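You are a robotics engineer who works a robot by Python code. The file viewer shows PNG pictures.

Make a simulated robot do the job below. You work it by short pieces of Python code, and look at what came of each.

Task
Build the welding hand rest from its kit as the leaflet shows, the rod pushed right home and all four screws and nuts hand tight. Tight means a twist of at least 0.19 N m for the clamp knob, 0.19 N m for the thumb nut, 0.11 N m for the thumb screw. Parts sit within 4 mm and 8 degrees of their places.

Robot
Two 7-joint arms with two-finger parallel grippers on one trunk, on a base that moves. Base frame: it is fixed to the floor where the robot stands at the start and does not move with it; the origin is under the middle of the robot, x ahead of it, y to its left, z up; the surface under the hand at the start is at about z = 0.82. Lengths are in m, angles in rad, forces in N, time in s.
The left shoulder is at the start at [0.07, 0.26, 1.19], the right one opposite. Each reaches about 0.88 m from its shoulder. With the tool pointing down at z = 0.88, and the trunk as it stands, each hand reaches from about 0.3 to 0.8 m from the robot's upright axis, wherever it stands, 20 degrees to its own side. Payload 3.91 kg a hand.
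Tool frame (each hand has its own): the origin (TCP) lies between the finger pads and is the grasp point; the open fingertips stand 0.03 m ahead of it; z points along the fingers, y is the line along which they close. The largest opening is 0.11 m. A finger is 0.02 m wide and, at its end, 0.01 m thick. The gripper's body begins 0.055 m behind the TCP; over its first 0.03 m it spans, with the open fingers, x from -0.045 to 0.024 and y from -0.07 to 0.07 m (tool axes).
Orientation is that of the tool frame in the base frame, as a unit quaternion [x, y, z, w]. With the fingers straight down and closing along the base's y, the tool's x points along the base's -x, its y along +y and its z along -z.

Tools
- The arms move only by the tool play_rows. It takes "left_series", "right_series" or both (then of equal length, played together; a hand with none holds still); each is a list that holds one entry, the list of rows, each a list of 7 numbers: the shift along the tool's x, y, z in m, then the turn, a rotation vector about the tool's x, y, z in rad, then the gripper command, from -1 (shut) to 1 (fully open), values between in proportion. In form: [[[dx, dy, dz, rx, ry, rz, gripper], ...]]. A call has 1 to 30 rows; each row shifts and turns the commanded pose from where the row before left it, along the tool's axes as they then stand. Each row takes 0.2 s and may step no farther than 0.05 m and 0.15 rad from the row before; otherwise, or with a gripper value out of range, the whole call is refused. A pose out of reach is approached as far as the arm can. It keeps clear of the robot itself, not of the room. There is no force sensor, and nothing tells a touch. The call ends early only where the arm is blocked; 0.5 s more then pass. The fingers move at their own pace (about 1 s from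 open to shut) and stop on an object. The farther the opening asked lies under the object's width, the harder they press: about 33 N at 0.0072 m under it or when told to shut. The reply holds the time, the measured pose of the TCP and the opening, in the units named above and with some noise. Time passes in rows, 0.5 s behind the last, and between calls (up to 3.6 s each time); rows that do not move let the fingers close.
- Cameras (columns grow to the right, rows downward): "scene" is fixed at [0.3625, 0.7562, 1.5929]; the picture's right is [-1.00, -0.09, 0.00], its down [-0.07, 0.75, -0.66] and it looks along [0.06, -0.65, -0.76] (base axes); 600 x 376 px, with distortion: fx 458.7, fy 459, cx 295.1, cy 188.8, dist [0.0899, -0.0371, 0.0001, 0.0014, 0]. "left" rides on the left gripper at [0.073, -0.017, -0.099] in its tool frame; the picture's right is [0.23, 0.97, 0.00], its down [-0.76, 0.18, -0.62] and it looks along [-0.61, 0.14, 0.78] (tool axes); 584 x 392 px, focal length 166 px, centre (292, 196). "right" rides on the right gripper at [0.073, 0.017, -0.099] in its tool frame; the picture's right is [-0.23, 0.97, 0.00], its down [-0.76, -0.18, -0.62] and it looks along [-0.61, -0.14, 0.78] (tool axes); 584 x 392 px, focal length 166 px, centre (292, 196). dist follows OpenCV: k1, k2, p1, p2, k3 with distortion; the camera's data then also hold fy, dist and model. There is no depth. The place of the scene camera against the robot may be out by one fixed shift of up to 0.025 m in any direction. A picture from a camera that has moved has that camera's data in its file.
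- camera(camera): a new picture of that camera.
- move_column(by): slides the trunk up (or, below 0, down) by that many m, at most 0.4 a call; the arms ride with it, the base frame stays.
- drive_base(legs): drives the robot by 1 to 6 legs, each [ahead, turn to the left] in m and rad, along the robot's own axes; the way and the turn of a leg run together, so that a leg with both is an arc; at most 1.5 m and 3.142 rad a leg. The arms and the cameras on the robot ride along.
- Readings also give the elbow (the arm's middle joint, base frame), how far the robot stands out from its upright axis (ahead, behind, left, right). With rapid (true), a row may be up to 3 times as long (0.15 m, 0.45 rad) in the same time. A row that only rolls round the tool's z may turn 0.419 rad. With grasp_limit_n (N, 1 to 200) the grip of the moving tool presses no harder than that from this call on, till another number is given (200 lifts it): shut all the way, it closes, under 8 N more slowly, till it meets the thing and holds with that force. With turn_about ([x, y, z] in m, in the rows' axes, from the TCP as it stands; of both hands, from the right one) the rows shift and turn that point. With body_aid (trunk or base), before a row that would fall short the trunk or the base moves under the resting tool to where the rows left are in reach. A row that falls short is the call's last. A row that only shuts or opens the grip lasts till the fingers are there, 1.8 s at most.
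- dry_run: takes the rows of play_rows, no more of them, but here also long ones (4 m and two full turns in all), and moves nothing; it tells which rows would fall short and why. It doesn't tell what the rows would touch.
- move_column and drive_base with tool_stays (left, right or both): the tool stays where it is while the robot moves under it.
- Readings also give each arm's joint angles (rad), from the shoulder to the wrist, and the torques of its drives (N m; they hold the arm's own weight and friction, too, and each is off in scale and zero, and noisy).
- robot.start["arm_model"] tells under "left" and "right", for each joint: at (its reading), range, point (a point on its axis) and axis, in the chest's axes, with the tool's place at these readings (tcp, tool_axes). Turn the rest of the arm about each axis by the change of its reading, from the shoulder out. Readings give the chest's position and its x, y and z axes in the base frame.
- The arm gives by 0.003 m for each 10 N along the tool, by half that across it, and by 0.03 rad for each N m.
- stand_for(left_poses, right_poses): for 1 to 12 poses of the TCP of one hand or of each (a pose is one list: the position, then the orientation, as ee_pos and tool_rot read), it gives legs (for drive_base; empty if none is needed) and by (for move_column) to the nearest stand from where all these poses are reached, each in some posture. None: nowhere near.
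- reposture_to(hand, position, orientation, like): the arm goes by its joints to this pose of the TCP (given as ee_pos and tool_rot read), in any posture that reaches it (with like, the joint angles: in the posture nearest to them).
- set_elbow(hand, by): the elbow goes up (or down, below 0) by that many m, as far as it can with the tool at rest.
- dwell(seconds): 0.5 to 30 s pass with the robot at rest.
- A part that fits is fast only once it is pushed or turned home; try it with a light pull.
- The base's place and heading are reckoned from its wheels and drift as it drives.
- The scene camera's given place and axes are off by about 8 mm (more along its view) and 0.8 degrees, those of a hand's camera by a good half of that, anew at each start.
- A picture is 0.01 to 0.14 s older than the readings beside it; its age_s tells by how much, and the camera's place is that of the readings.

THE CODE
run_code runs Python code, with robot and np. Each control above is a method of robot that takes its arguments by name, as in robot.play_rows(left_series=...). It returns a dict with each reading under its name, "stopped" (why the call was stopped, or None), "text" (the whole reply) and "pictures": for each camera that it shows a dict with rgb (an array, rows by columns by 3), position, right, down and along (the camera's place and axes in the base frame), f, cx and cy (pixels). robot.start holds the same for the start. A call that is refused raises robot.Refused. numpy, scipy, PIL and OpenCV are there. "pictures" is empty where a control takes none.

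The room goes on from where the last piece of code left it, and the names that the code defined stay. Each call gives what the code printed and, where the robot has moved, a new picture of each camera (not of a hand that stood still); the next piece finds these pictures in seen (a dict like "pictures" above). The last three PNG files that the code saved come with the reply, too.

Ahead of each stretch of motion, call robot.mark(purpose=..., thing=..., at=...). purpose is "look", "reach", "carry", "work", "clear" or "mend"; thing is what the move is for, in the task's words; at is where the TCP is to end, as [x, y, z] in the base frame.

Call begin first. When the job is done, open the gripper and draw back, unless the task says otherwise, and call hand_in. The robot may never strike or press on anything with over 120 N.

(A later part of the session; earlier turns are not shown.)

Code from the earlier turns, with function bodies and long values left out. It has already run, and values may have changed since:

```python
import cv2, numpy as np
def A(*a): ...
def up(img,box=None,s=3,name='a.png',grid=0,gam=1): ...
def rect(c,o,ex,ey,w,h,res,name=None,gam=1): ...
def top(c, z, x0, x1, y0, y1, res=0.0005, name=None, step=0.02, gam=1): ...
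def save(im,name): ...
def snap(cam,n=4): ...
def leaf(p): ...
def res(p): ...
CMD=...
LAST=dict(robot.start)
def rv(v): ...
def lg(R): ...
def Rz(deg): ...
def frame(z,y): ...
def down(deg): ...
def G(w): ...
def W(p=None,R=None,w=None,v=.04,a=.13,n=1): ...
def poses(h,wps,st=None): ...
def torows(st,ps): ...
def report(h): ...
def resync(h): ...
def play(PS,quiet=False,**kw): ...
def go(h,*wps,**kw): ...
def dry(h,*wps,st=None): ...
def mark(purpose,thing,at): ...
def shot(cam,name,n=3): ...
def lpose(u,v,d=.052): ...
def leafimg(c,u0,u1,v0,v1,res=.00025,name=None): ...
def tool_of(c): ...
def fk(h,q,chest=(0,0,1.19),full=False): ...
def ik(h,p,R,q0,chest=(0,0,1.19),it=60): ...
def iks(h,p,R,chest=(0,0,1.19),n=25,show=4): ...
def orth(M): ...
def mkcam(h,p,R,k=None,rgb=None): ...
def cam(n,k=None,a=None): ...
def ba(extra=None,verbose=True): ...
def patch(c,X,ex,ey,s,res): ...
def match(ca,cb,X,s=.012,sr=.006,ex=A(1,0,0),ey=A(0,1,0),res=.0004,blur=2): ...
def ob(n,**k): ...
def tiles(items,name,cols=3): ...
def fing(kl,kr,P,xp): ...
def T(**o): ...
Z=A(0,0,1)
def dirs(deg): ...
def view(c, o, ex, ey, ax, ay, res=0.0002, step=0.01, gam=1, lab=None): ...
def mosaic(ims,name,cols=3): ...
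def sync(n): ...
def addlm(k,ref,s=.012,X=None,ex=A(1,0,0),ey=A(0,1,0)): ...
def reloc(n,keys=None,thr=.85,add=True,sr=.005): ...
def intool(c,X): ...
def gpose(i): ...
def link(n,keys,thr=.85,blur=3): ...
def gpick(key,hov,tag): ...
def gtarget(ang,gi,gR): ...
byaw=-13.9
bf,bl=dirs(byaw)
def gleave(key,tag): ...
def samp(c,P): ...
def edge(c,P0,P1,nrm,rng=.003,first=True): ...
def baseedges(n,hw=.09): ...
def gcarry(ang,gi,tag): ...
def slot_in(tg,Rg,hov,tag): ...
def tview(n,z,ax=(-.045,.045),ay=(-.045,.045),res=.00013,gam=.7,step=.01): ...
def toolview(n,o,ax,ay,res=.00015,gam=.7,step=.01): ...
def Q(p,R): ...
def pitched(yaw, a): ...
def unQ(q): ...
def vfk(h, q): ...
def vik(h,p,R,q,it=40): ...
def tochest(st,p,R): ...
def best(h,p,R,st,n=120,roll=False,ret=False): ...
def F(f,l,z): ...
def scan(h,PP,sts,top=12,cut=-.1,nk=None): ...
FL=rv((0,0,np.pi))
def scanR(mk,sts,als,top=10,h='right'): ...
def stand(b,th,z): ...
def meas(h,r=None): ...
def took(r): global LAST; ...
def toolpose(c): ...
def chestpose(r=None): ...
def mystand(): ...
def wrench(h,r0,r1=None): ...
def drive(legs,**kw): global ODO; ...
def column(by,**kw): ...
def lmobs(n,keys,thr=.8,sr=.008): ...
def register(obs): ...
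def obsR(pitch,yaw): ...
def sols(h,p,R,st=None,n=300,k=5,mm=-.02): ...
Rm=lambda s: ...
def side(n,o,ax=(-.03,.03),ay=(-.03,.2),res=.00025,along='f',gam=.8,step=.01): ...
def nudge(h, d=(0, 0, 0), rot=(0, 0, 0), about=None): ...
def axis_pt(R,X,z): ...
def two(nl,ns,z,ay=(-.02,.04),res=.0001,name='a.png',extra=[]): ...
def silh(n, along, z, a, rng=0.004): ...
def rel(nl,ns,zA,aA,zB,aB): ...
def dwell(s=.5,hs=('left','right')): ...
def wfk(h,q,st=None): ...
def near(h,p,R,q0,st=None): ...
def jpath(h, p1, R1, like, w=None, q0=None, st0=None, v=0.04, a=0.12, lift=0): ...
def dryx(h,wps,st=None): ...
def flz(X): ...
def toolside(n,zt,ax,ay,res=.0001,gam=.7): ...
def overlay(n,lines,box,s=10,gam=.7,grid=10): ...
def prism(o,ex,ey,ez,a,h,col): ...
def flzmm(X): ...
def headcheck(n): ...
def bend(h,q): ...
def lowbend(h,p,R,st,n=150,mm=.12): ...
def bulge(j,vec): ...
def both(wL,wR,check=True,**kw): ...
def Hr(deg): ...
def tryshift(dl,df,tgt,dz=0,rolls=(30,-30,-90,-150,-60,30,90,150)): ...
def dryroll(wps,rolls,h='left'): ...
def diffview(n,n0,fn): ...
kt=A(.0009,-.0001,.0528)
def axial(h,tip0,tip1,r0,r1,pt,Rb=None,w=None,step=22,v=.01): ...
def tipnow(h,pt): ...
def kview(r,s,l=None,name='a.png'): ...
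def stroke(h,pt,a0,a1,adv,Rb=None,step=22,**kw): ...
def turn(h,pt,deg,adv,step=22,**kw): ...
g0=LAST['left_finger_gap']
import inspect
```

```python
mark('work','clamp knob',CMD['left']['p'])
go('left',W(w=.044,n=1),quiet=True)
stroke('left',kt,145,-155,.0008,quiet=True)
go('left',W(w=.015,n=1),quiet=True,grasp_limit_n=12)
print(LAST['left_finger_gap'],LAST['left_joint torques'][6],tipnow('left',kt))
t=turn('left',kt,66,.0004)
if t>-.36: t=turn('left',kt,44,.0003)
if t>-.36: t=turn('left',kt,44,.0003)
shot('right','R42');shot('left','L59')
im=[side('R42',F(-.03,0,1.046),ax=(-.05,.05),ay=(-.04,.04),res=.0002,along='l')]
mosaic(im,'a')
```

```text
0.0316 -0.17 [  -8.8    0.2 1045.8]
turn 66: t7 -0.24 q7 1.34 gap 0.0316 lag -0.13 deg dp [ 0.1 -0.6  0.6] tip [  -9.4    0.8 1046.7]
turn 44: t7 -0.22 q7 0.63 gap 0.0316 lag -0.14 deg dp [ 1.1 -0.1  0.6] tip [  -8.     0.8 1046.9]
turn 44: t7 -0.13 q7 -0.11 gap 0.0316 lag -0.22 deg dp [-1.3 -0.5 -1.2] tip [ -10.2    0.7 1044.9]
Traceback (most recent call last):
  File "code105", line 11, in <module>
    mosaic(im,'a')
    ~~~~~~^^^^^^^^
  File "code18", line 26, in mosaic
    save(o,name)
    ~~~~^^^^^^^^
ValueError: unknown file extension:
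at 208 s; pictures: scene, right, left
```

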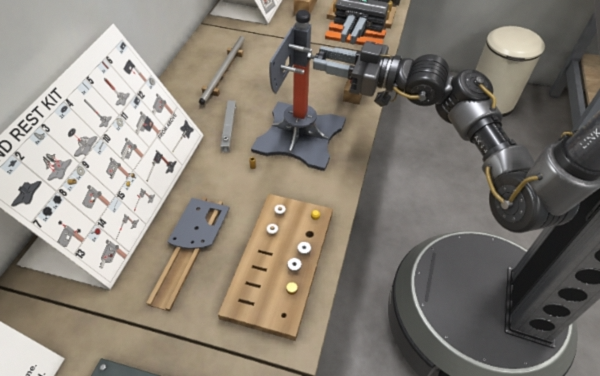

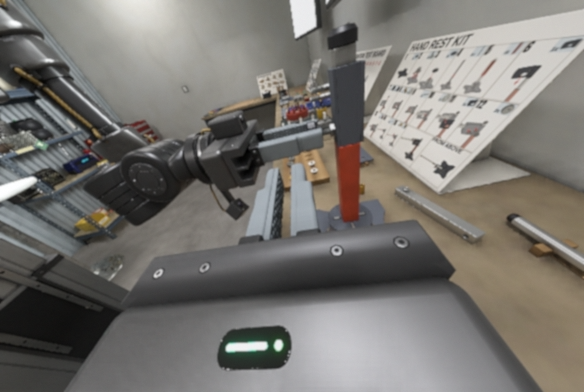

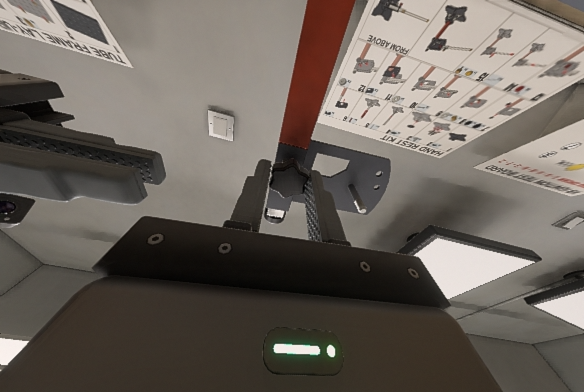

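```python
im=[side(n,F(-.03,0,1.046),ax=(-.04,.05),ay=(-.04,.04),res=.00016,along='l') for n in ['R41','R42']]
mosaic(im,'a.png')
```

```text
at 208 s; pictures: a.png
```

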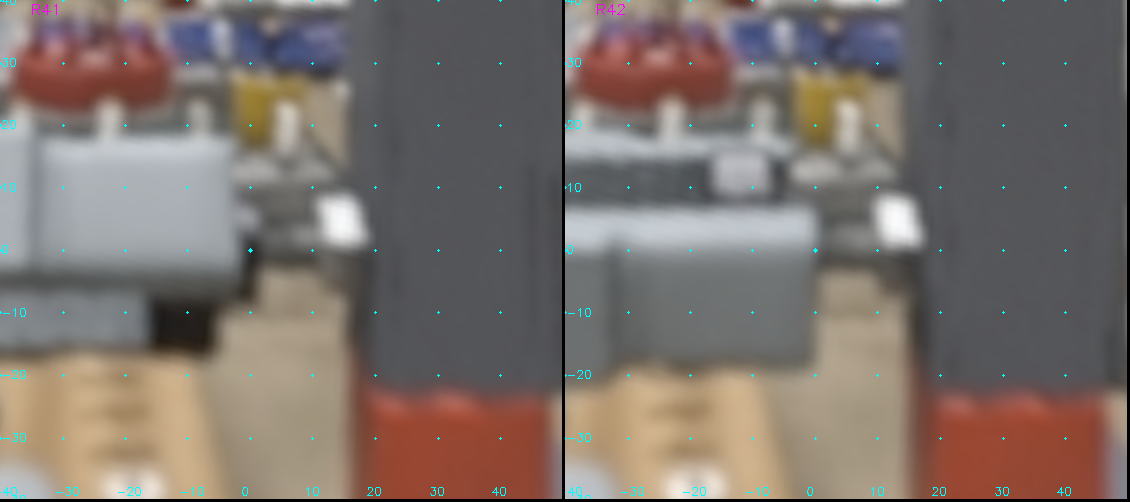

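```python
roll=-155+66+44+44
for d in [44,44,44,14]:
    t=turn('left',kt,d,.0003*d/44);roll+=d
    if t<-.38: break
print(roll)
shot('right','R43');shot('left','L60')
im=[side(n,F(-.03,0,1.046),ax=(-.04,.05),ay=(-.04,.04),res=.00016,along='l') for n in ['R41','R43']]
mosaic(im,'a.png')
```

```text
turn 44: t7 -0.19 q7 -0.83 gap 0.0316 lag -0.18 deg dp [-0.7 -0.2  0.7] tip [  -9.2    0.9 1046.8]
turn 44: t7 -0.26 q7 -1.56 gap 0.0316 lag -0.26 deg dp [-1.6  0.4 -0.8] tip [  -9.8    1.4 1045.3]
turn 44: t7 -0.32 q7 -2.29 gap 0.0316 lag -0.01 deg dp [ 0.2  0.4 -0.1] tip [  -7.8    1.5 1045.9]
turn 14: t7 -0.23 q7 -2.53 gap 0.0316 lag -0.02 deg dp [-0.1  0.4 -0.3] tip [  -7.9    1.3 1045.8]
145
at 211 s; pictures: scene, right, left, a.png
```

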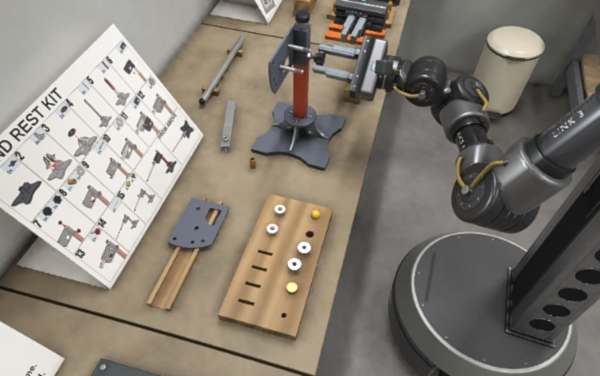

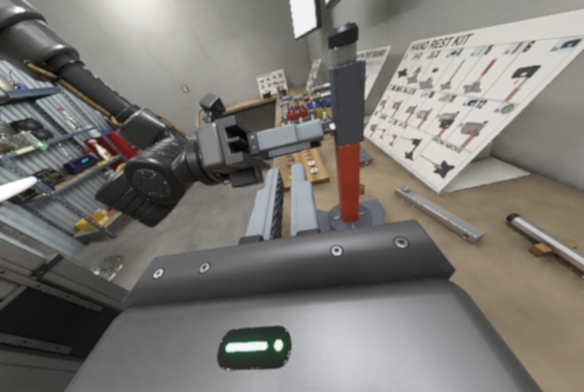

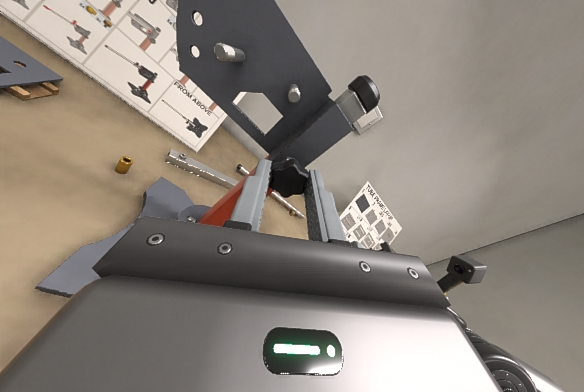

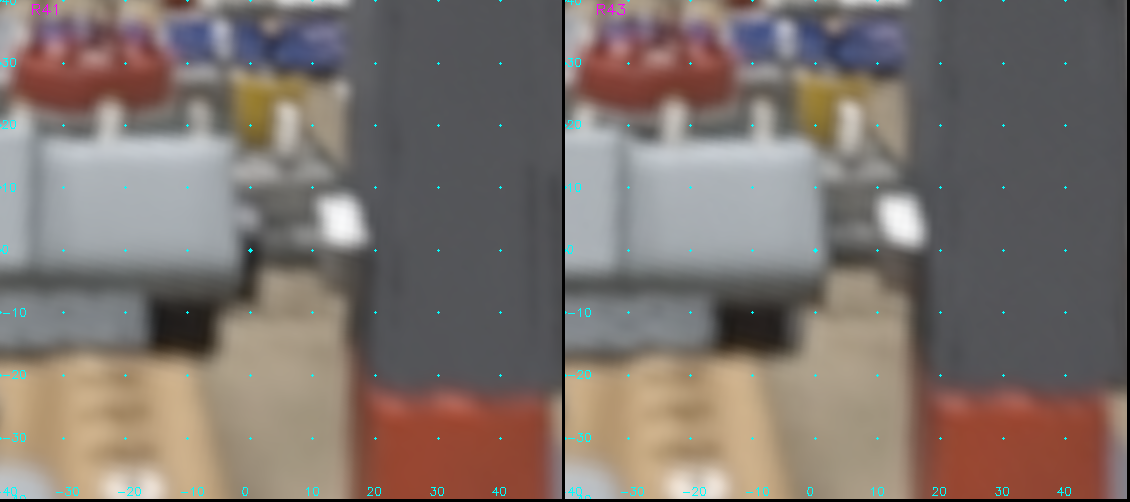

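```python
go('left',W(w=.044,n=1),quiet=True)
stroke('left',kt,145,-155,-.0012,quiet=True)
go('left',W(w=.015,n=1),quiet=True,grasp_limit_n=12)
print(LAST['left_finger_gap'],LAST['left_joint torques'][6],tipnow('left',kt))
roll=-155
for d in [44,44,44,44,44,40,40]:
    t=turn('left',kt,d,.001*d/300);roll+=d
    if t<-.38 or LAST['left_finger_gap']>.0325: break
print(roll)
shot('right','R44');shot('left','L61')
im=[side(n,F(-.03,0,1.046),ax=(-.04,.05),ay=(-.04,.04),res=.00016,along='l') for n in ['R43','R44']]
mosaic(im,'a.png')
```

```text
0.0315 -0.21 [  -9.8    1.4 1045.8]
turn 44: t7 -0.17 q7 1.71 gap 0.0315 lag -0.21 deg dp [ 0.7 -0.2 -0.4] tip [  -8.2    1.2 1045.5]
turn 44: t7 -0.22 q7 0.99 gap 0.0315 lag 0.07 deg dp [ 0.  -1.1  0.1] tip [  -8.8    0.2 1046.3]
turn 44: t7 -0.12 q7 0.26 gap 0.0314 lag -0.02 deg dp [ 1.2 -1.7  1. ] tip [  -7.5   -0.4 1047.2]
turn 44: t7 -0.19 q7 -0.46 gap 0.0315 lag 0.02 deg dp [ 1.3 -0.9  0.9] tip [  -7.2    0.2 1047.1]
turn 44: t7 -0.23 q7 -1.20 gap 0.0315 lag -0.22 deg dp [ 0.1 -0.7 -0.2] tip [  -8.2    0.2 1045.8]
turn 40: t7 -0.25 q7 -1.87 gap 0.0315 lag -0.32 deg dp [ 0.8 -1.3  0.4] tip [  -7.4   -0.2 1046.5]
turn 40: t7 -0.09 q7 -2.54 gap 0.0314 lag 0.07 deg dp [ 0.7 -1.1 -0.2] tip [  -7.3    0.1 1045.6]
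145
at 223 s; pictures: scene, right, a.png
```

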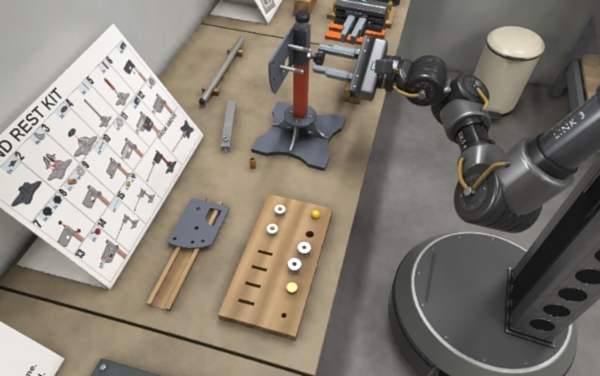

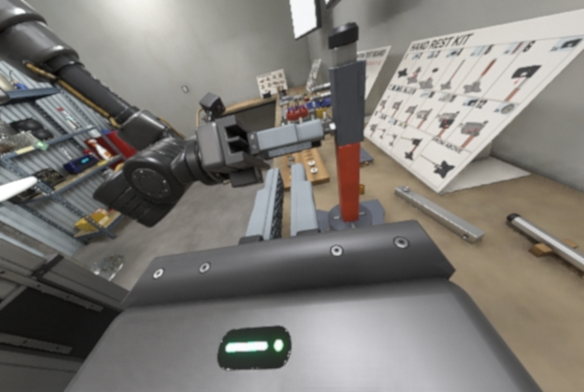

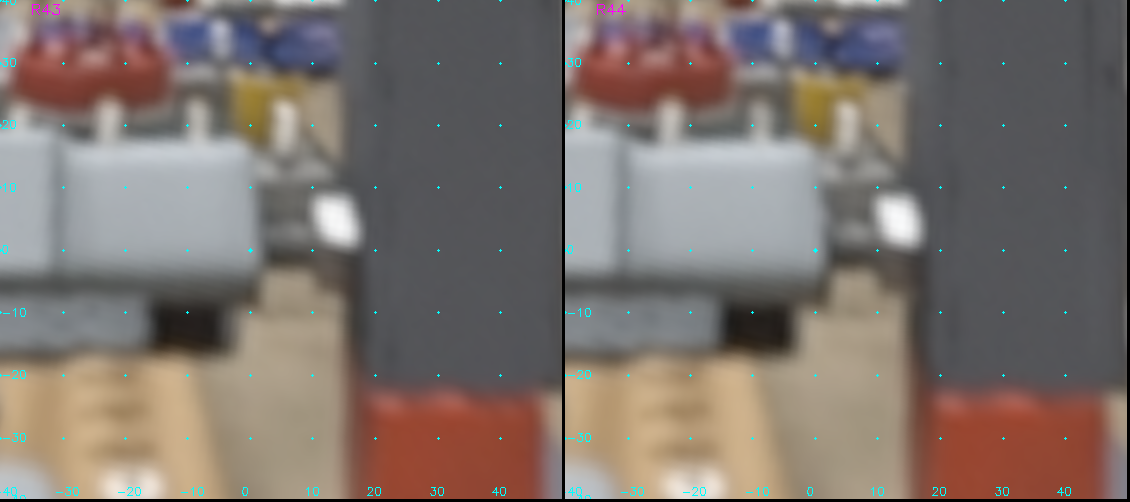

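```python
def fullstroke(h,pt,wopen,wshut,lim,thr,adv,gapmax,a0=145,a1=-155,steps=(44,44,44,44,44,40,40),back=0):
    go(h,W(w=wopen,n=1),quiet=True)
    stroke(h,pt,a0,a1,back,quiet=True)
    go(h,W(w=wshut,n=1),quiet=True,grasp_limit_n=lim)
    print(LAST[h+'_finger_gap'],LAST[h+'_joint torques'][6],tipnow(h,pt))
    roll=a1
    for d in steps:
        t=turn(h,pt,d,adv*d/300);roll+=d
        if t<thr or LAST[h+'_finger_gap']>gapmax: return roll,True
    return roll,False
roll,st=fullstroke('left',kt,.044,.015,12,-.38,.001,.0325)
print(roll,st)
shot('right','R45');shot('left','L62')
im=[side(n,F(-.03,0,1.046),ax=(-.04,.05),ay=(-.04,.04),res=.00016,along='l') for n in ['R44','R45']]
mosaic(im,'a.png')
```

```text
0.0317 -0.03 [  -6.     0.4 1044. ]
turn 44: t7 -0.19 q7 1.72 gap 0.0317 lag 0.16 deg dp [ 1.4 -1.  -1.6] tip [  -6.5    0.3 1044.5]
turn 44: t7 -0.20 q7 0.99 gap 0.0317 lag -0.22 deg dp [ 1.  -0.1  1. ] tip [  -6.7    1.3 1047.2]
turn 44: t7 -0.23 q7 0.27 gap 0.0317 lag -0.11 deg dp [ 1.3 -0.5  1.6] tip [  -6.3    0.9 1047.9]
turn 44: t7 -0.23 q7 -0.46 gap 0.0316 lag 0.12 deg dp [ 1.5 -1.6  0. ] tip [  -6.    -0.5 1046.1]
turn 44: t7 -0.12 q7 -1.18 gap 0.0317 lag -0.04 deg dp [ 0.4 -0.3 -0.7] tip [  -6.9    1.  1045.7]
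turn 40: t7 -0.23 q7 -1.85 gap 0.0317 lag -0.13 deg dp [ 0.3 -0.6 -1.3] tip [  -6.9    0.4 1044.8]
turn 40: t7 -0.25 q7 -2.53 gap 0.0317 lag -0.18 deg dp [1.3 0.  0.1] tip [  -5.8    0.9 1046.2]
145 False
at 235 s; pictures: scene, right, a.png
```

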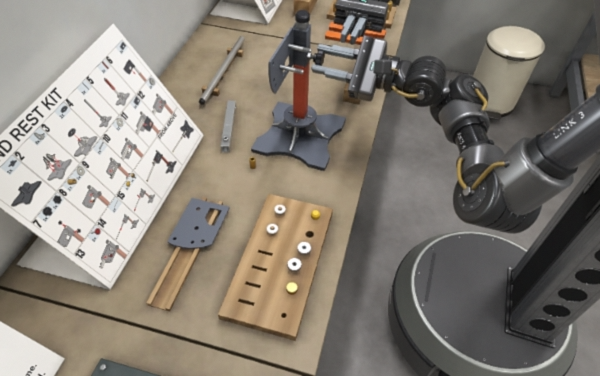

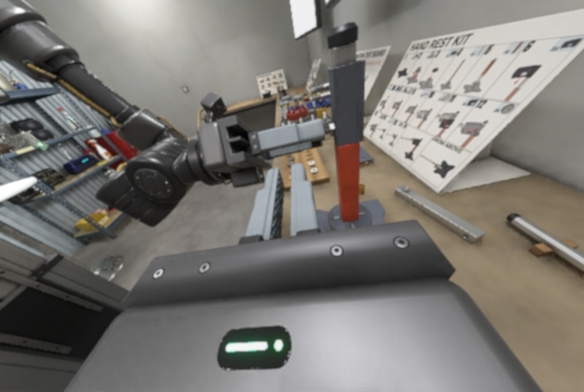

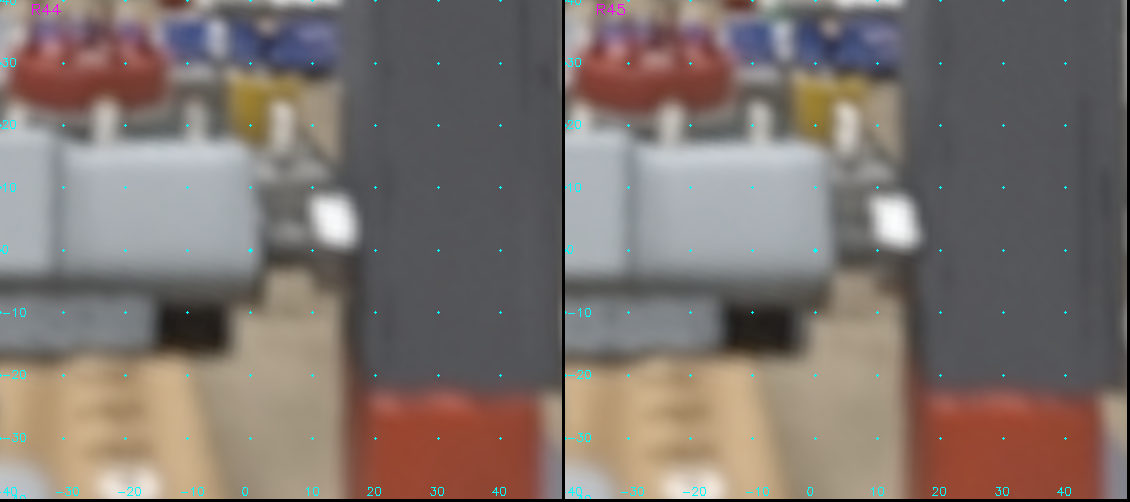

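```python
roll,st=fullstroke('left',kt,.044,.015,12,-.38,.001,.0325)
print(roll,st)
shot('right','R46');shot('left','L63')
im=[side(n,F(-.03,0,1.046),ax=(-.04,.05),ay=(-.04,.04),res=.00016,along='l') for n in ['R45','R46']]
mosaic(im,'a.png')
```

```text
0.0313 -0.15 [  -5.1    0.8 1044.7]
turn 44: t7 -0.08 q7 1.71 gap 0.0313 lag 0.08 deg dp [1.7 0.5 0.3] tip [  -5.2    1.8 1046.2]
turn 44: t7 -0.32 q7 0.99 gap 0.0312 lag 0.32 deg dp [ 1.  -1.   0.9] tip [  -5.8    0.5 1047.1]
turn 44: t7 -0.35 q7 0.28 gap 0.0312 lag 0.52 deg dp [ 2.4 -1.  -0.5] tip [  -4.2    0.2 1045.4]
turn 44: t7 -0.33 q7 -0.45 gap 0.0308 lag 0.32 deg dp [ 0.1 -1.6 -1.2] tip [  -6.4   -0.4 1044.6]
turn 44: t7 -0.46 q7 -1.18 gap 0.0310 lag 0.49 deg dp [-0.2  0.5 -1.2] tip [  -6.6    1.7 1044.7]
65 True
at 246 s; pictures: scene, right, left, a.png
```

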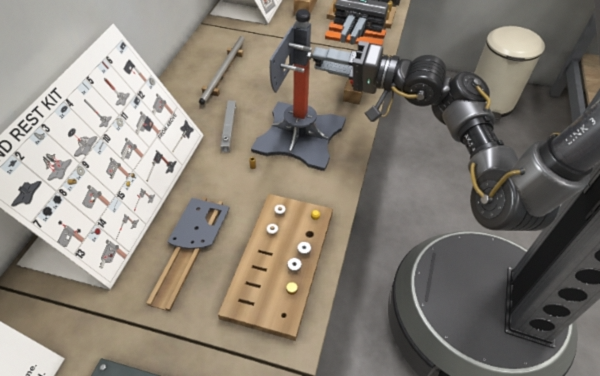

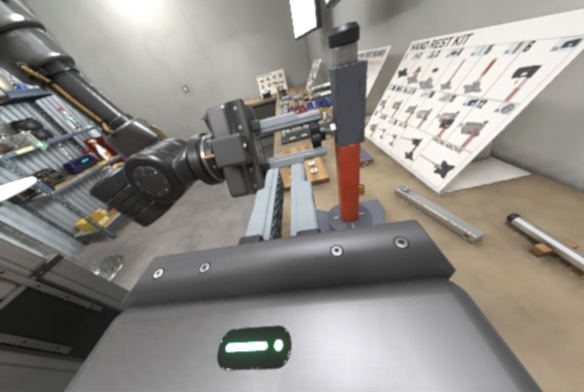

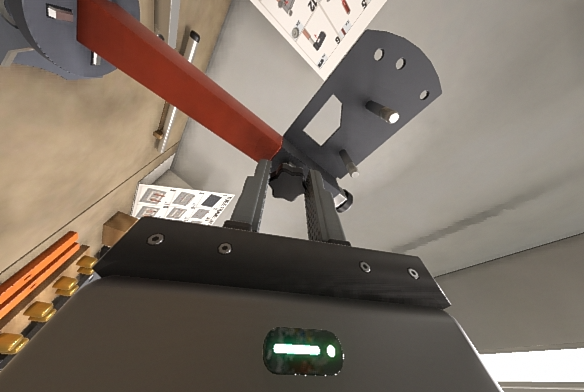

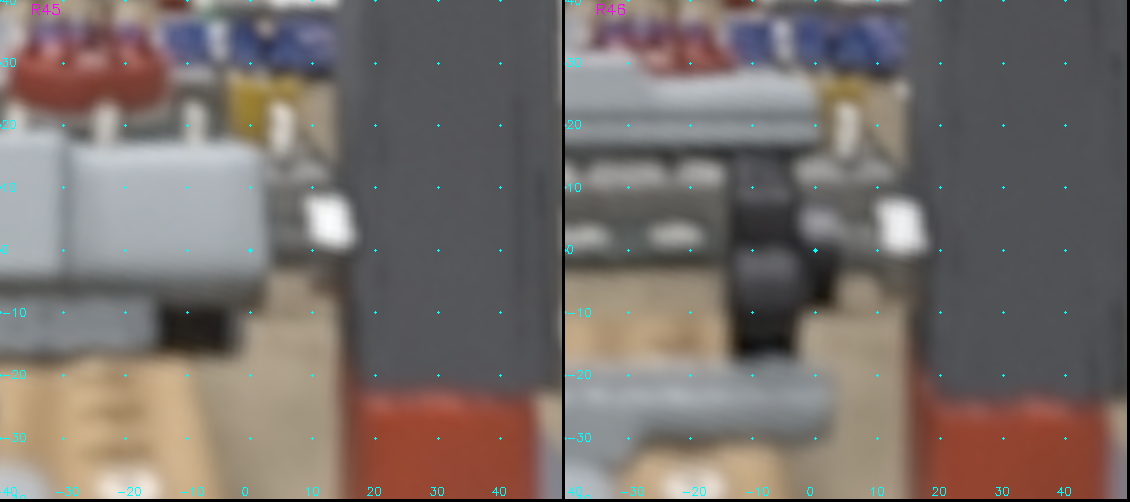

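```python
im=[tview(n,.016,ax=(-.03,.03),ay=(-.03,.03),res=.00016,gam=.45) for n in ['L61','L62','L63']]
mosaic(im,'a.png')
print([ (k,LAST[k]) for k in LAST if k.startswith('left') and 'torque' in k])
```

```text
[('left_joint torques', [11.12, -3.56, -0.3, 4.17, 0.06, 0.62, -0.46])]
at 246 s; pictures: a.png
```

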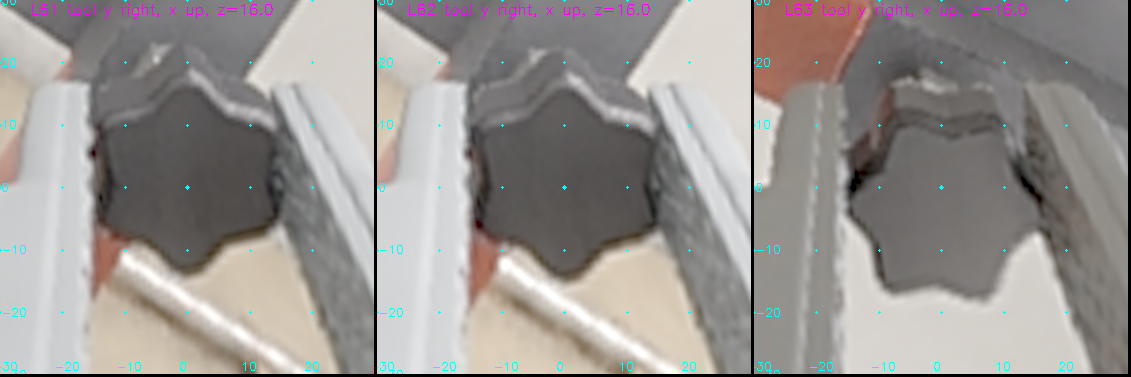

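```python
im=[side(n,F(.014,.06,1.07),ax=(-.085,.085),ay=(-.06,.06),res=.0003,gam=.5) for n in ['L62','L63']]
mosaic(im,'a.png')
shot('scene','S35')
c=cam('L63');print(flzmm(c['p']),flzmm(CMD['left']['p']))
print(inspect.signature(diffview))
```

```text
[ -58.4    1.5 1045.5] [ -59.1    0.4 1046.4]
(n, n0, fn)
at 246 s; pictures: a.png
```

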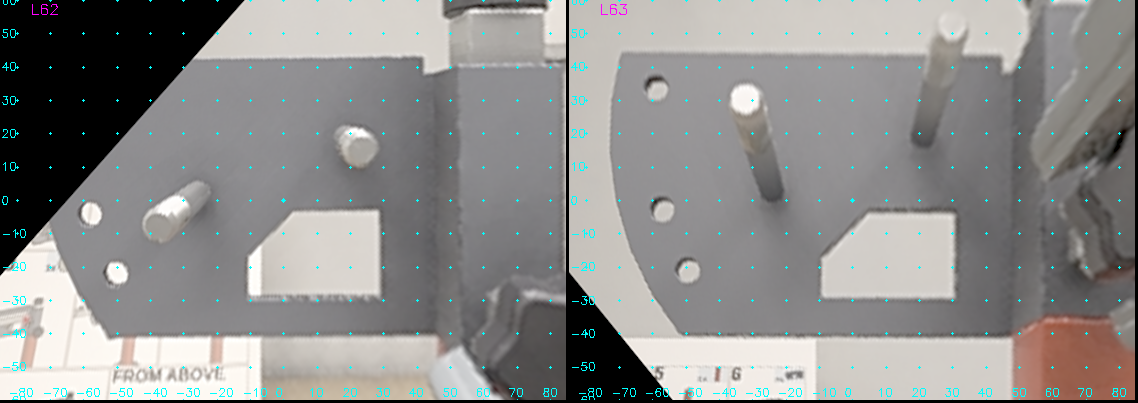

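```python
go('left',W(w=.04,n=1),quiet=True)
shot('left','L64');shot('right','R47')
im=[tview(n,.016,ax=(-.03,.03),ay=(-.03,.03),res=.00016,gam=.45) for n in ['L63','L64']]+[side('R47',F(-.03,0,1.046),ax=(-.03,.03),ay=(-.03,.03),res=.00016,along='l')]
mosaic(im,'a.png')
print(flzmm(cam('L64')['p']),LAST['left_joint torques'])
```

```text
[ -58.2    1.3 1045. ] [11.28, -3.42, 1.08, 5.9, 0.21, 0.79, -0.26]
at 247 s; pictures: scene, right, left, a.png
```

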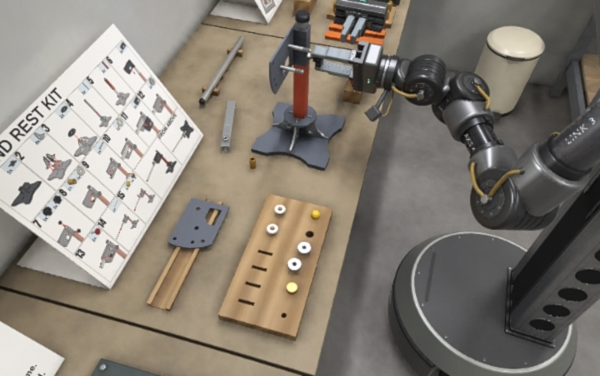

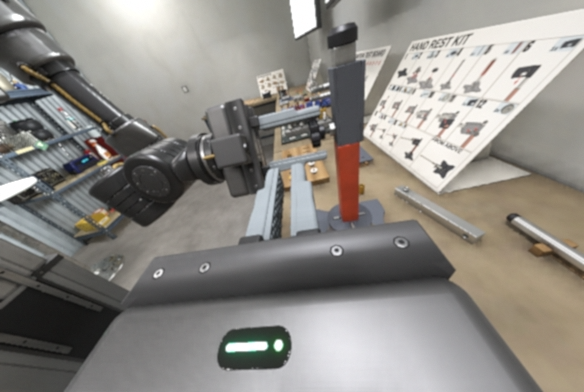

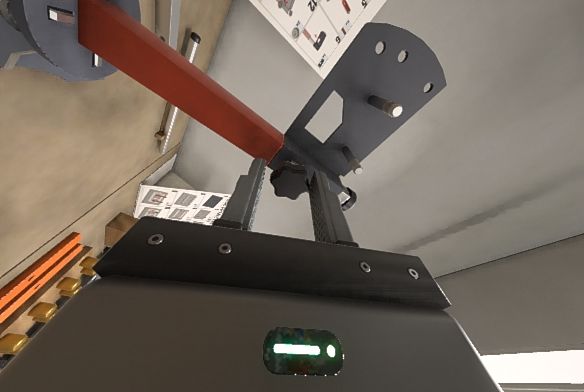

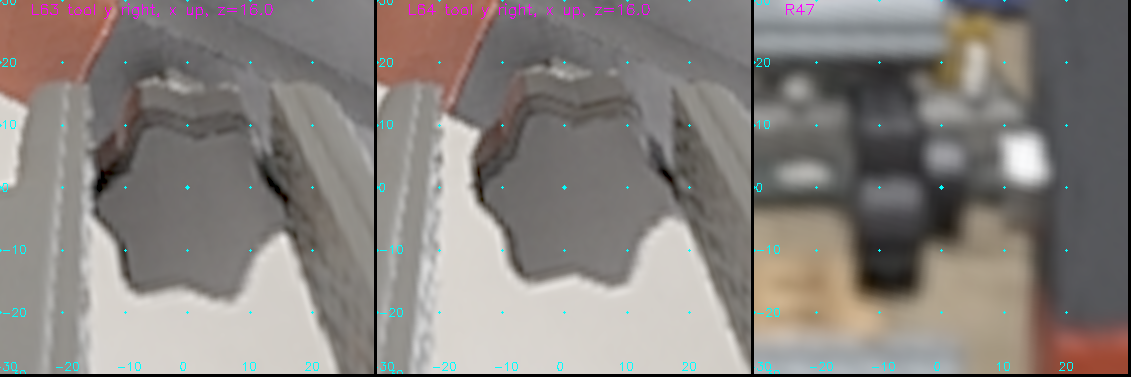

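```python
def t7avg(h,n=1):
    return LAST[h+'_joint torques'][6]
sync('L64')
R_=CMD['left']['R']
go('left',W(CMD['left']['p']+R_@A(-.001,.0015,0),R_,w=.036,n=1),W(w=.015,n=1),quiet=True,grasp_limit_n=26)
r0=dict(LAST);print(LAST['left_finger_gap'],LAST['left_joint torques'])
shot('left','L65')
kt0=A(0,0,.02)
for i in range(3):
    t=turn('left',kt0,12,0)
    shot('left','L66_%d'%i)
    if t<-.6: break
im=[tview(n,.016,ax=(-.025,.025),ay=(-.03,.03),res=.00018,gam=.45) for n in ['L65']+['L66_%d'%k for k in range(i+1)]]
mosaic(im,'a.png')
wrench('left',r0)
```

```text
sync left [ 1.1  0.6 -1.4] [0.02 0.16 0.02]
0.0313 [11.91, -3.66, 1.7, 5.15, 0.29, 0.76, -0.17]
turn 12: t7 -0.45 q7 -1.38 gap 0.0309 lag 0.68 deg dp [ 0.6  0.4 -0.2] tip [ -37.6    1.3 1046.5]
turn 12: t7 -0.73 q7 -1.57 gap 0.0304 lag 1.07 deg dp [ 0.8 -1.7 -1.2] tip [ -37.4   -0.8 1045.6]
applied F(f,l,z) [-2.3  4.   1.8] M [ 0.55 -0.38 -0.23]
at 249 s; pictures: scene, left, a.png
```

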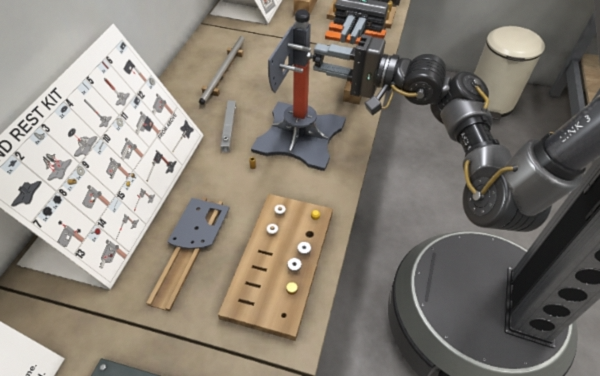

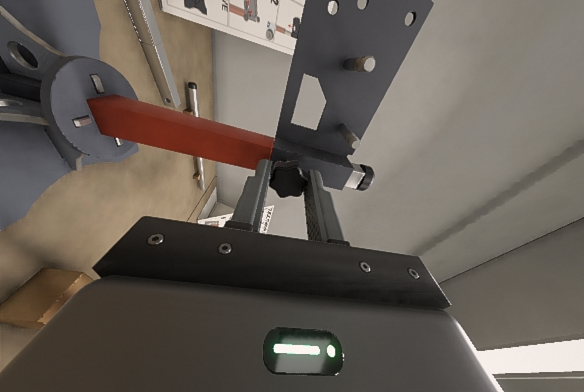

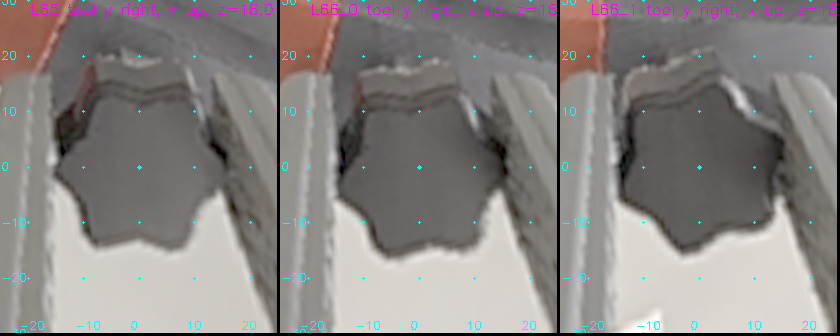

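```python
st0=mystand();print(st0)
print(best('left',F(-.02,.085,1.07),Hr(90),st0))
def mg(h,p,R,st,n=80):
    q,m,P=best(h,p,R,st,n,ret=True);return m.max()
tests={'lvl_in':(F(-.016,.04,1.087),Hr(90)),'lvl_out':(F(-.12,.085,1.075),Hr(90)),'nut':(F(-.07,.04,1.087),Hr(0)),
 'spacer':(A(.5018,.0719,.866),down(259)),'washer':(A(.4246,.2088,.88),down(259)),'cover':(A(.59,.25,.858),down(256)),'armL':(A(.575,-.02,.85),down(256)),'armput':(F(0,.16,1.107),down(256))}
for df in [0,.05,.1,.15]:
  for z in [1.2,1.3,1.36,1.43]:
    st=(st0[0]+df*bf[0],st0[1]+df*bf[1],st0[2],z)
    print(df,z,{k:round(float(mg('left',p,R,st)),2) for k,(p,R) in tests.items()})
```

```text
(np.float64(-0.2080947203231139), np.float64(0.022578615681816187), np.float64(-13.627586847956419), np.float64(1.3605))
(np.float64(0.5587713939109238), array([ 0.222 ,  0.2755, -0.7927,  1.8877,  0.8017, -0.4421, -1.5188]), array([0.1726, 0.3418, 1.0044]))
0 1.2 {'lvl_in': 0.28, 'lvl_out': -0.02, 'nut': 0.11, 'spacer': 0.33, 'washer': 0.34, 'cover': 0.07, 'armL': -9.0, 'armput': 0.09}
0 1.3 {'lvl_in': 0.36, 'lvl_out': 0.18, 'nut': 0.24, 'spacer': 0.39, 'washer': 0.43, 'cover': -9.0, 'armL': -9.0, 'armput': 0.21}
0 1.36 {'lvl_in': 0.43, 'lvl_out': 0.34, 'nut': 0.37, 'spacer': 0.16, 'washer': 0.45, 'cover': -9.0, 'armL': -9.0, 'armput': 0.35}
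0 1.43 {'lvl_in': 0.47, 'lvl_out': 0.33, 'nut': 0.44, 'spacer': -9.0, 'washer': 0.56, 'cover': -9.0, 'armL': -9.0, 'armput': 0.33}
0.05 1.2 {'lvl_in': 0.12, 'lvl_out': -0.17, 'nut': 0.01, 'spacer': 0.34, 'washer': 0.34, 'cover': 0.26, 'armL': 0.18, 'armput': 0.17}
0.05 1.3 {'lvl_in': 0.28, 'lvl_out': 0.07, 'nut': 0.18, 'spacer': 0.43, 'washer': 0.43, 'cover': 0.33, 'armL': -9.0, 'armput': 0.2}
0.05 1.36 {'lvl_in': 0.34, 'lvl_out': 0.09, 'nut': 0.34, 'spacer': 0.43, 'washer': 0.45, 'cover': -9.0, 'armL': -9.0, 'armput': 0.32}
0.05 1.43 {'lvl_in': 0.42, 'lvl_out': 0.08, 'nut': 0.33, 'spacer': 0.28, 'washer': 0.57, 'cover': -9.0, 'armL': -9.0, 'armput': 0.35}
0.1 1.2 {'lvl_in': 0.02, 'lvl_out': -0.31, 'nut': -0.14, 'spacer': 0.34, 'washer': 0.34, 'cover': 0.37, 'armL': 0.33, 'armput': 0.24}
0.1 1.3 {'lvl_in': 0.19, 'lvl_out': -0.16, 'nut': 0.08, 'spacer': 0.46, 'washer': 0.42, 'cover': 0.43, 'armL': 0.3, 'armput': 0.35}
0.1 1.36 {'lvl_in': 0.29, 'lvl_out': -0.17, 'nut': 0.08, 'spacer': 0.49, 'washer': 0.45, 'cover': 0.48, 'armL': -0.16, 'armput': 0.3}
0.1 1.43 {'lvl_in': 0.35, 'lvl_out': -0.18, 'nut': 0.08, 'spacer': 0.47, 'washer': 0.58, 'cover': 0.02, 'armL': -9.0, 'armput': 0.38}
0.15 1.2 {'lvl_in': -0.12, 'lvl_out': -0.46, 'nut': -0.27, 'spacer': 0.38, 'washer': 0.33, 'cover': 0.37, 'armL': 0.35, 'armput': 0.3}
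0.15 1.3 {'lvl_in': 0.1, 'lvl_out': -0.36, 'nut': -0.17, 'spacer': 0.45, 'washer': 0.39, 'cover': 0.47, 'armL': 0.42, 'armput': 0.26}
0.15 1.36 {'lvl_in': 0.1, 'lvl_out': -0.43, 'nut': -0.18, 'spacer': 0.49, 'washer': 0.45, 'cover': 0.53, 'armL': 0.36, 'armput': 0.33}
0.15 1.43 {'lvl_in': 0.1, 'lvl_out': -0.43, 'nut': -0.18, 'spacer': 0.54, 'washer': 0.58, 'cover': 0.54, 'armL': 0.09, 'armput': 0.39}
at 249 s; pictures: none, as the robot has not moved
```

```python
print(flzmm(A(.5018,.0719,.846)),flzmm(A(.4246,.2088,.851)),flzmm(A(.4336,.2578,.851)))
Q0=rv(-bl*np.pi/2)
def Rpick(hd,th): return pitched(byaw+hd,th)@FL
def Rins(psi,th): return rv(bf*np.radians(psi))@Q0@Rpick(-90,th)   # psi=0: wrist to the left, psi=90: wrist above
print(np.round(np.array([bf,bl,Z])@Rins(0,35),2));print(np.round(np.array([bf,bl,Z])@Rins(90,35),2))
SP=A(.5018,.0719,.838)
for th in [35,45]:
  for hd in [-90,-60,-45,-20]:
    R=Rpick(hd,th);print('pick',th,hd);sols('left',SP-R[:,2]*.024,R,k=3,mm=.1)
for psi in [0,45,90,135]:
    R=Rins(psi,40);print('ins',psi);sols('left',F(-.055,.085,1.0715)-R[:,2]*.024,R,k=3,mm=.1)
```

```text
[ 67.1 131.4 846. ] [-40.7 245.7 851. ] [-43.7 295.4 851. ]
[[-0.57 -0.    0.82]
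 [-0.82  0.   -0.57]
 [-0.   -1.   -0.  ]]
[[-0.57 -0.    0.82]
 [-0.    1.    0.  ]
 [-0.82 -0.   -0.57]]
pick 35 -90
  none, best -9.0
pick 35 -60
  m 0.21 [ 0.75  0.13  0.28  0.56 -0.94 -0.95  2.66] elbow z 1.11
  m 0.40 [ 1.09  0.42 -1.62  0.75 -0.62  0.29 -2.27] elbow z 1.19
  m 0.49 [ 1.21  0.42 -2.06  0.84 -0.29  0.39 -1.91] elbow z 1.22
  m 0.12 [ 1.3   0.36 -2.45  0.86  0.04  0.41 -1.57] elbow z 1.24
pick 35 -45
  m 0.11 [ 0.67  0.27 -0.27  0.85 -0.94 -0.61 -2.89] elbow z 1.09
  m 0.62 [ 1.02  0.5  -1.49  0.97 -0.57 -0.02 -2.05] elbow z 1.18
  m 0.67 [ 1.16  0.49 -1.89  1.02 -0.35  0.08 -1.78] elbow z 1.21
  m 0.11 [ 1.34  0.38 -2.46  1.04  0.02  0.13 -1.36] elbow z 1.26
pick 35 -20
  m 0.10 [ 0.43 -0.08  0.2   1.19 -0.31 -1.05  2.9 ] elbow z 1.03
  m 0.81 [ 0.93  0.51 -1.38  1.16 -0.52 -0.45 -1.71] elbow z 1.16
  m 0.83 [ 1.06  0.51 -1.68  1.18 -0.43 -0.37 -1.51] elbow z 1.19
  m 0.11 [ 1.38  0.34 -2.46  1.2  -0.12 -0.25 -0.95] elbow z 1.27
pick 45 -90
  none, best -9.0
pick 45 -60
  m 0.11 [ 0.9   0.36 -0.88  0.5  -0.92  0.15 -2.89] elbow z 1.15
  m 0.45 [ 1.07  0.48 -1.76  0.8  -0.32  0.44 -2.14] elbow z 1.19
  m 0.47 [ 1.15  0.46 -2.08  0.82 -0.04  0.47 -1.86] elbow z 1.20
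  m 0.12 [ 1.21  0.4  -2.45  0.8   0.29  0.45 -1.53] elbow z 1.21
pick 45 -45
  m 0.11 [ 0.61  0.32 -0.32  0.89 -0.87 -0.37 -2.89] elbow z 1.08
  m 0.68 [ 0.98  0.56 -1.59  1.03 -0.3   0.08 -2.02] elbow z 1.17
  m 0.69 [ 1.08  0.55 -1.86  1.04 -0.14  0.11 -1.83] elbow z 1.19
  m 0.13 [ 1.26  0.44 -2.44  1.04  0.23  0.1  -1.42] elbow z 1.23
pick 45 -20
  m 0.16 [ 0.39  0.18 -0.18  1.21 -0.46 -0.7  -2.84] elbow z 1.03
  m 0.89 [ 0.85  0.56 -1.43  1.24 -0.22 -0.43 -1.81] elbow z 1.14
  m 0.89 [ 0.97  0.56 -1.67  1.24 -0.15 -0.41 -1.64] elbow z 1.17
  m 0.13 [ 1.3   0.41 -2.43  1.24  0.1  -0.4  -1.09] elbow z 1.24
ins 0
  m 0.34 [ 0.07  0.08  0.3   1.93 -1.03 -0.19  1.98] elbow z 0.99
  m 0.56 [ 0.03  0.33 -0.01  1.95 -0.66 -0.11  2.08] elbow z 1.00
  m 0.55 [ 0.4   0.87 -1.04  1.97  0.29 -0.07  2.36] elbow z 1.12
  m 0.11 [ 1.26  0.76 -2.45  1.92  1.17 -0.22  2.6 ] elbow z 1.25
ins 45
  m 0.14 [ 0.26  0.19  0.12  2.16 -1.33 -0.85  1.97] elbow z 1.01
  m 0.34 [ 0.26  0.37 -0.07  2.17 -1.1  -0.82  2.  ] elbow z 1.03
  m 0.32 [ 0.76  0.92 -1.18  2.19 -0.21 -0.76  2.18] elbow z 1.19
  m 0.11 [ 1.6   0.78 -2.45  2.19  0.52 -0.78  2.33] elbow z 1.35
ins 90
  m 0.22 [ 0.28 -0.   -0.11  2.21 -0.87 -1.65  0.96] elbow z 1.01
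  m 0.30 [ 0.55  0.5  -0.93  2.22  0.32 -1.63  0.7 ] elbow z 1.08
  m 0.31 [ 1.02  0.58 -1.69  2.2   1.14 -1.66  0.53] elbow z 1.18
  m 0.18 [ 1.86  0.15 -2.38  2.2  -1.17 -0.98 -2.62] elbow z 1.45
ins 135
  none, best -0.05
at 249 s; pictures: none, as the robot has not moved
```

```python
for psi in [-180,-160,-135,-110,-45,-20,20]:
    R=Rins(psi,32);print('ins',psi);sols('left',F(-.055,.085,1.0715)-R[:,2]*.024,R,k=3,mm=.05)
WP=A(.4246,.2088,.851)
for hd in [-180,-135,-90,-45,0,45,90,135]:
    R=Rpick(hd,30);print('wpick',hd);sols('left',WP-R[:,2]*.026,R,k=3,mm=.1)
```

```text
ins -180
  none, best 0.02
ins -160
  none, best 0.03
ins -135
  m 0.06 [ 0.18  0.01 -0.9   1.55  1.3   0.22 -2.31] elbow z 0.99
  m 0.06 [ 0.18  0.02 -0.9   1.55  1.3   0.22 -2.31] elbow z 0.99
  m 0.08 [ 0.22  0.04 -0.98  1.53  1.38  0.17 -2.28] elbow z 0.99
ins -110
  m 0.08 [ 0.02  0.01 -0.59  1.6   0.78  0.48 -2.76] elbow z 0.98
  m 0.24 [ 0.12  0.11 -0.83  1.55  1.07  0.38 -2.63] elbow z 0.99
  m 0.29 [ 0.17  0.14 -0.92  1.53  1.17  0.34 -2.59] elbow z 0.99
  m 0.05 [ 0.3   0.2  -1.17  1.48  1.42  0.2  -2.5 ] elbow z 1.00
ins -45
  m 0.14 [-0.08 -0.01  0.09  1.79 -0.49  0.26  2.34] elbow z 0.98
  m 0.49 [-0.07  0.21 -0.22  1.8  -0.1   0.3   2.49] elbow z 0.99
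  m 0.35 [ 0.03  0.43 -0.59  1.79  0.33  0.28  2.65] elbow z 1.01
  m 0.05 [ 0.53  0.65 -1.55  1.72  1.15  0.09  2.95] elbow z 1.08
ins -20
  m 0.19 [-0.04  0.    0.21  1.9  -0.73 -0.02  2.07] elbow z 0.98
  m 0.60 [ 0.13  0.64 -0.74  1.92  0.32  0.03  2.41] elbow z 1.05
  m 0.53 [ 0.27  0.73 -1.    1.91  0.53  0.01  2.47] elbow z 1.08
  m 0.05 [ 1.03  0.68 -2.29  1.83  1.41 -0.22  2.72] elbow z 1.18
ins 20
  m 0.26 [ 0.05  0.04  0.24  2.1  -0.96 -0.55  1.76] elbow z 0.98
  m 0.40 [ 0.44  0.86 -1.06  2.12  0.28 -0.49  2.04] elbow z 1.12
  m 0.41 [ 1.15  0.85 -2.15  2.1   0.91 -0.55  2.18] elbow z 1.24
  m 0.07 [ 1.35  0.73 -2.5   2.09  1.16 -0.58  2.23] elbow z 1.27
wpick -180
  none, best -9.0
wpick -135
  m 0.12 [ 0.87  0.11  0.3   0.47  0.44 -1.81  0.09] elbow z 1.14
wpick -90
  m 0.10 [ 1.13  0.66 -1.63  0.88 -0.97  0.45 -2.9 ] elbow z 1.22
  m 0.36 [ 1.26  0.67 -2.    1.   -0.67  0.58 -2.64] elbow z 1.25
  m 0.45 [ 1.3   0.66 -2.12  1.02 -0.56  0.61 -2.55] elbow z 1.26
  m 0.11 [ 1.4   0.61 -2.45  1.08 -0.2   0.66 -2.29] elbow z 1.28
wpick -45
  m 0.16 [ 0.41  0.49 -0.06  1.28 -1.31 -0.68 -2.63] elbow z 1.07
  m 0.88 [ 0.98  0.89 -1.53  1.43 -0.59 -0.1  -2.  ] elbow z 1.22
  m 0.93 [ 1.04  0.89 -1.64  1.44 -0.54 -0.08 -1.96] elbow z 1.23
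  m 0.11 [ 1.44  0.75 -2.45  1.47 -0.07  0.   -1.6 ] elbow z 1.30
wpick 0
  m 0.33 [ 0.18  0.13  0.2   1.62 -0.64 -1.25 -2.68] elbow z 1.00
  m 0.82 [ 0.86  0.83 -1.39  1.62 -0.65 -0.73 -1.24] elbow z 1.18
  m 0.88 [ 1.01  0.83 -1.63  1.63 -0.58 -0.69 -1.14] elbow z 1.21
  m 0.10 [ 1.46  0.64 -2.46  1.65 -0.28 -0.57 -0.72] elbow z 1.30
wpick 45
  m 0.14 [ 0.36  0.   -0.29  1.4   1.33 -1.21  2.85] elbow z 1.02
  m 0.52 [ 0.41  0.41 -0.47  1.51 -0.77 -1.49 -1.21] elbow z 1.05
  m 0.14 [ 0.72  0.51 -0.91  1.4  -1.33 -1.24 -0.36] elbow z 1.12
  m 0.10 [ 1.47  0.32 -2.46  1.5  -0.88 -0.51  0.48] elbow z 1.30
wpick 90
  m 0.20 [ 0.54  0.25 -0.53  1.24 -0.15 -1.81 -1.1 ] elbow z 1.06
  m 0.19 [ 0.62  0.25 -0.87  1.14  0.84 -1.82 -1.83] elbow z 1.07
  m 0.24 [ 1.36  0.15 -2.32  0.99 -1.23 -0.09  0.98] elbow z 1.26
  m 0.11 [ 1.4   0.11 -2.46  1.03 -1.15  0.01  1.06] elbow z 1.27
wpick 135
  m 0.12 [ 0.74  0.11 -0.36  0.77  0.04 -1.88 -0.7 ] elbow z 1.10
  m 0.14 [ 0.77  0.11 -0.2   0.7  -0.47 -1.87 -0.28] elbow z 1.11
  m 0.19 [ 0.85  0.11 -0.16  0.54 -0.77 -1.82 -0.01] elbow z 1.13
  m 0.10 [ 0.89  0.11 -0.19  0.45 -0.86 -1.77  0.07] elbow z 1.15
at 249 s; pictures: none, as the robot has not moved
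```

```python
mark('clear','clamp knob',F(-.10,.05,1.045))
go('left',W(w=.046,n=1),quiet=True,grasp_limit_n=200)
shot('left','L67');shot('right','R48')
go('left',W(F(-.095,.003,1.046),Hr(89),w=.046),W(F(-.10,.05,1.045),Hr(95),w=.04),quiet=True)
shot('left','L68');shot('right','R49');shot('scene','S36')
im=[side(n,F(.014,.06,1.07),ax=(-.085,.085),ay=(-.06,.06),res=.0003,gam=.5) for n in ['L67','L68']]
mosaic(im,'a.png')
```

```text
at 251 s; pictures: scene, right, left, a.png
```

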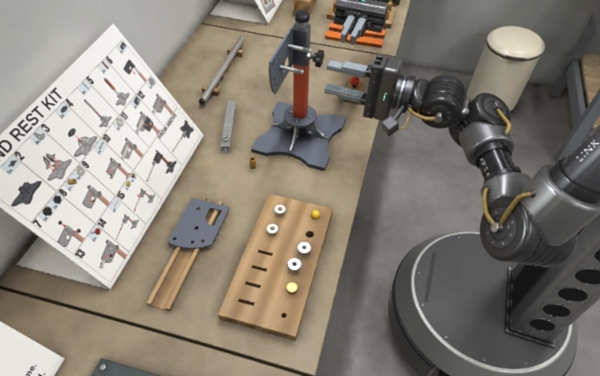

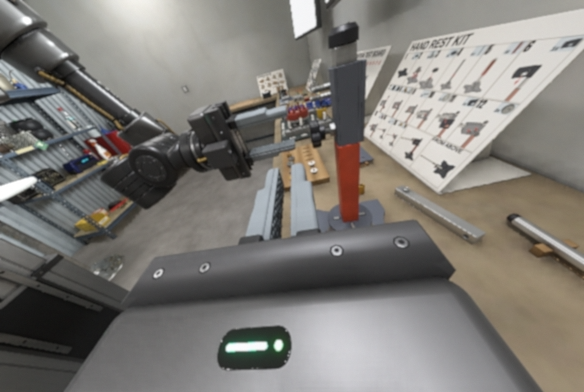

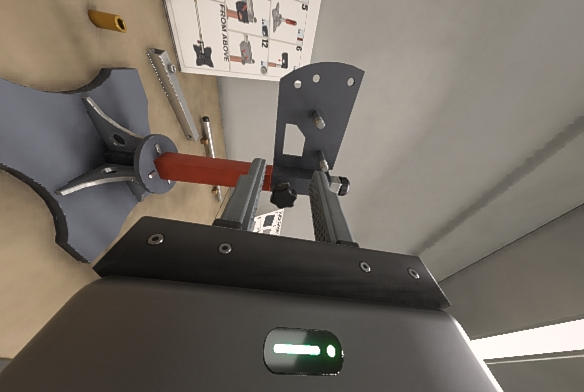

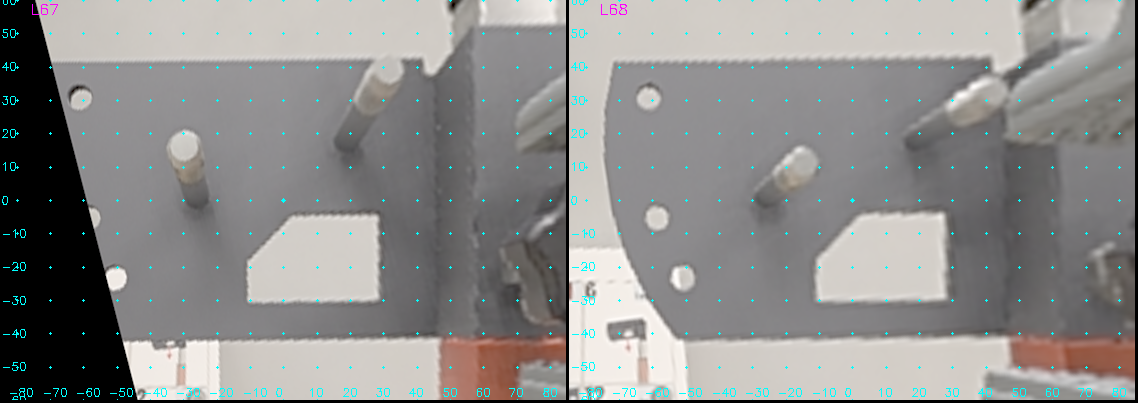

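```python
ns=['L59','L62','L63','L64','L66_1','L67','L68']
rows=[]
for (f_,l_,z_) in [(-.036,.041,1.0865),(-.036,.086,1.071),(.016,.1205,1.101),(.016,.1185,1.065),(.016,.1105,1.047)]:
    rows.append(np.hstack([side(n,F(f_,l_,z_),ax=(-.008,.008),ay=(-.008,.008),res=.0001,gam=.6,step=.004) for n in ns]))
save(np.vstack(rows),'a.png')
```

```text
at 251 s; pictures: a.png
```

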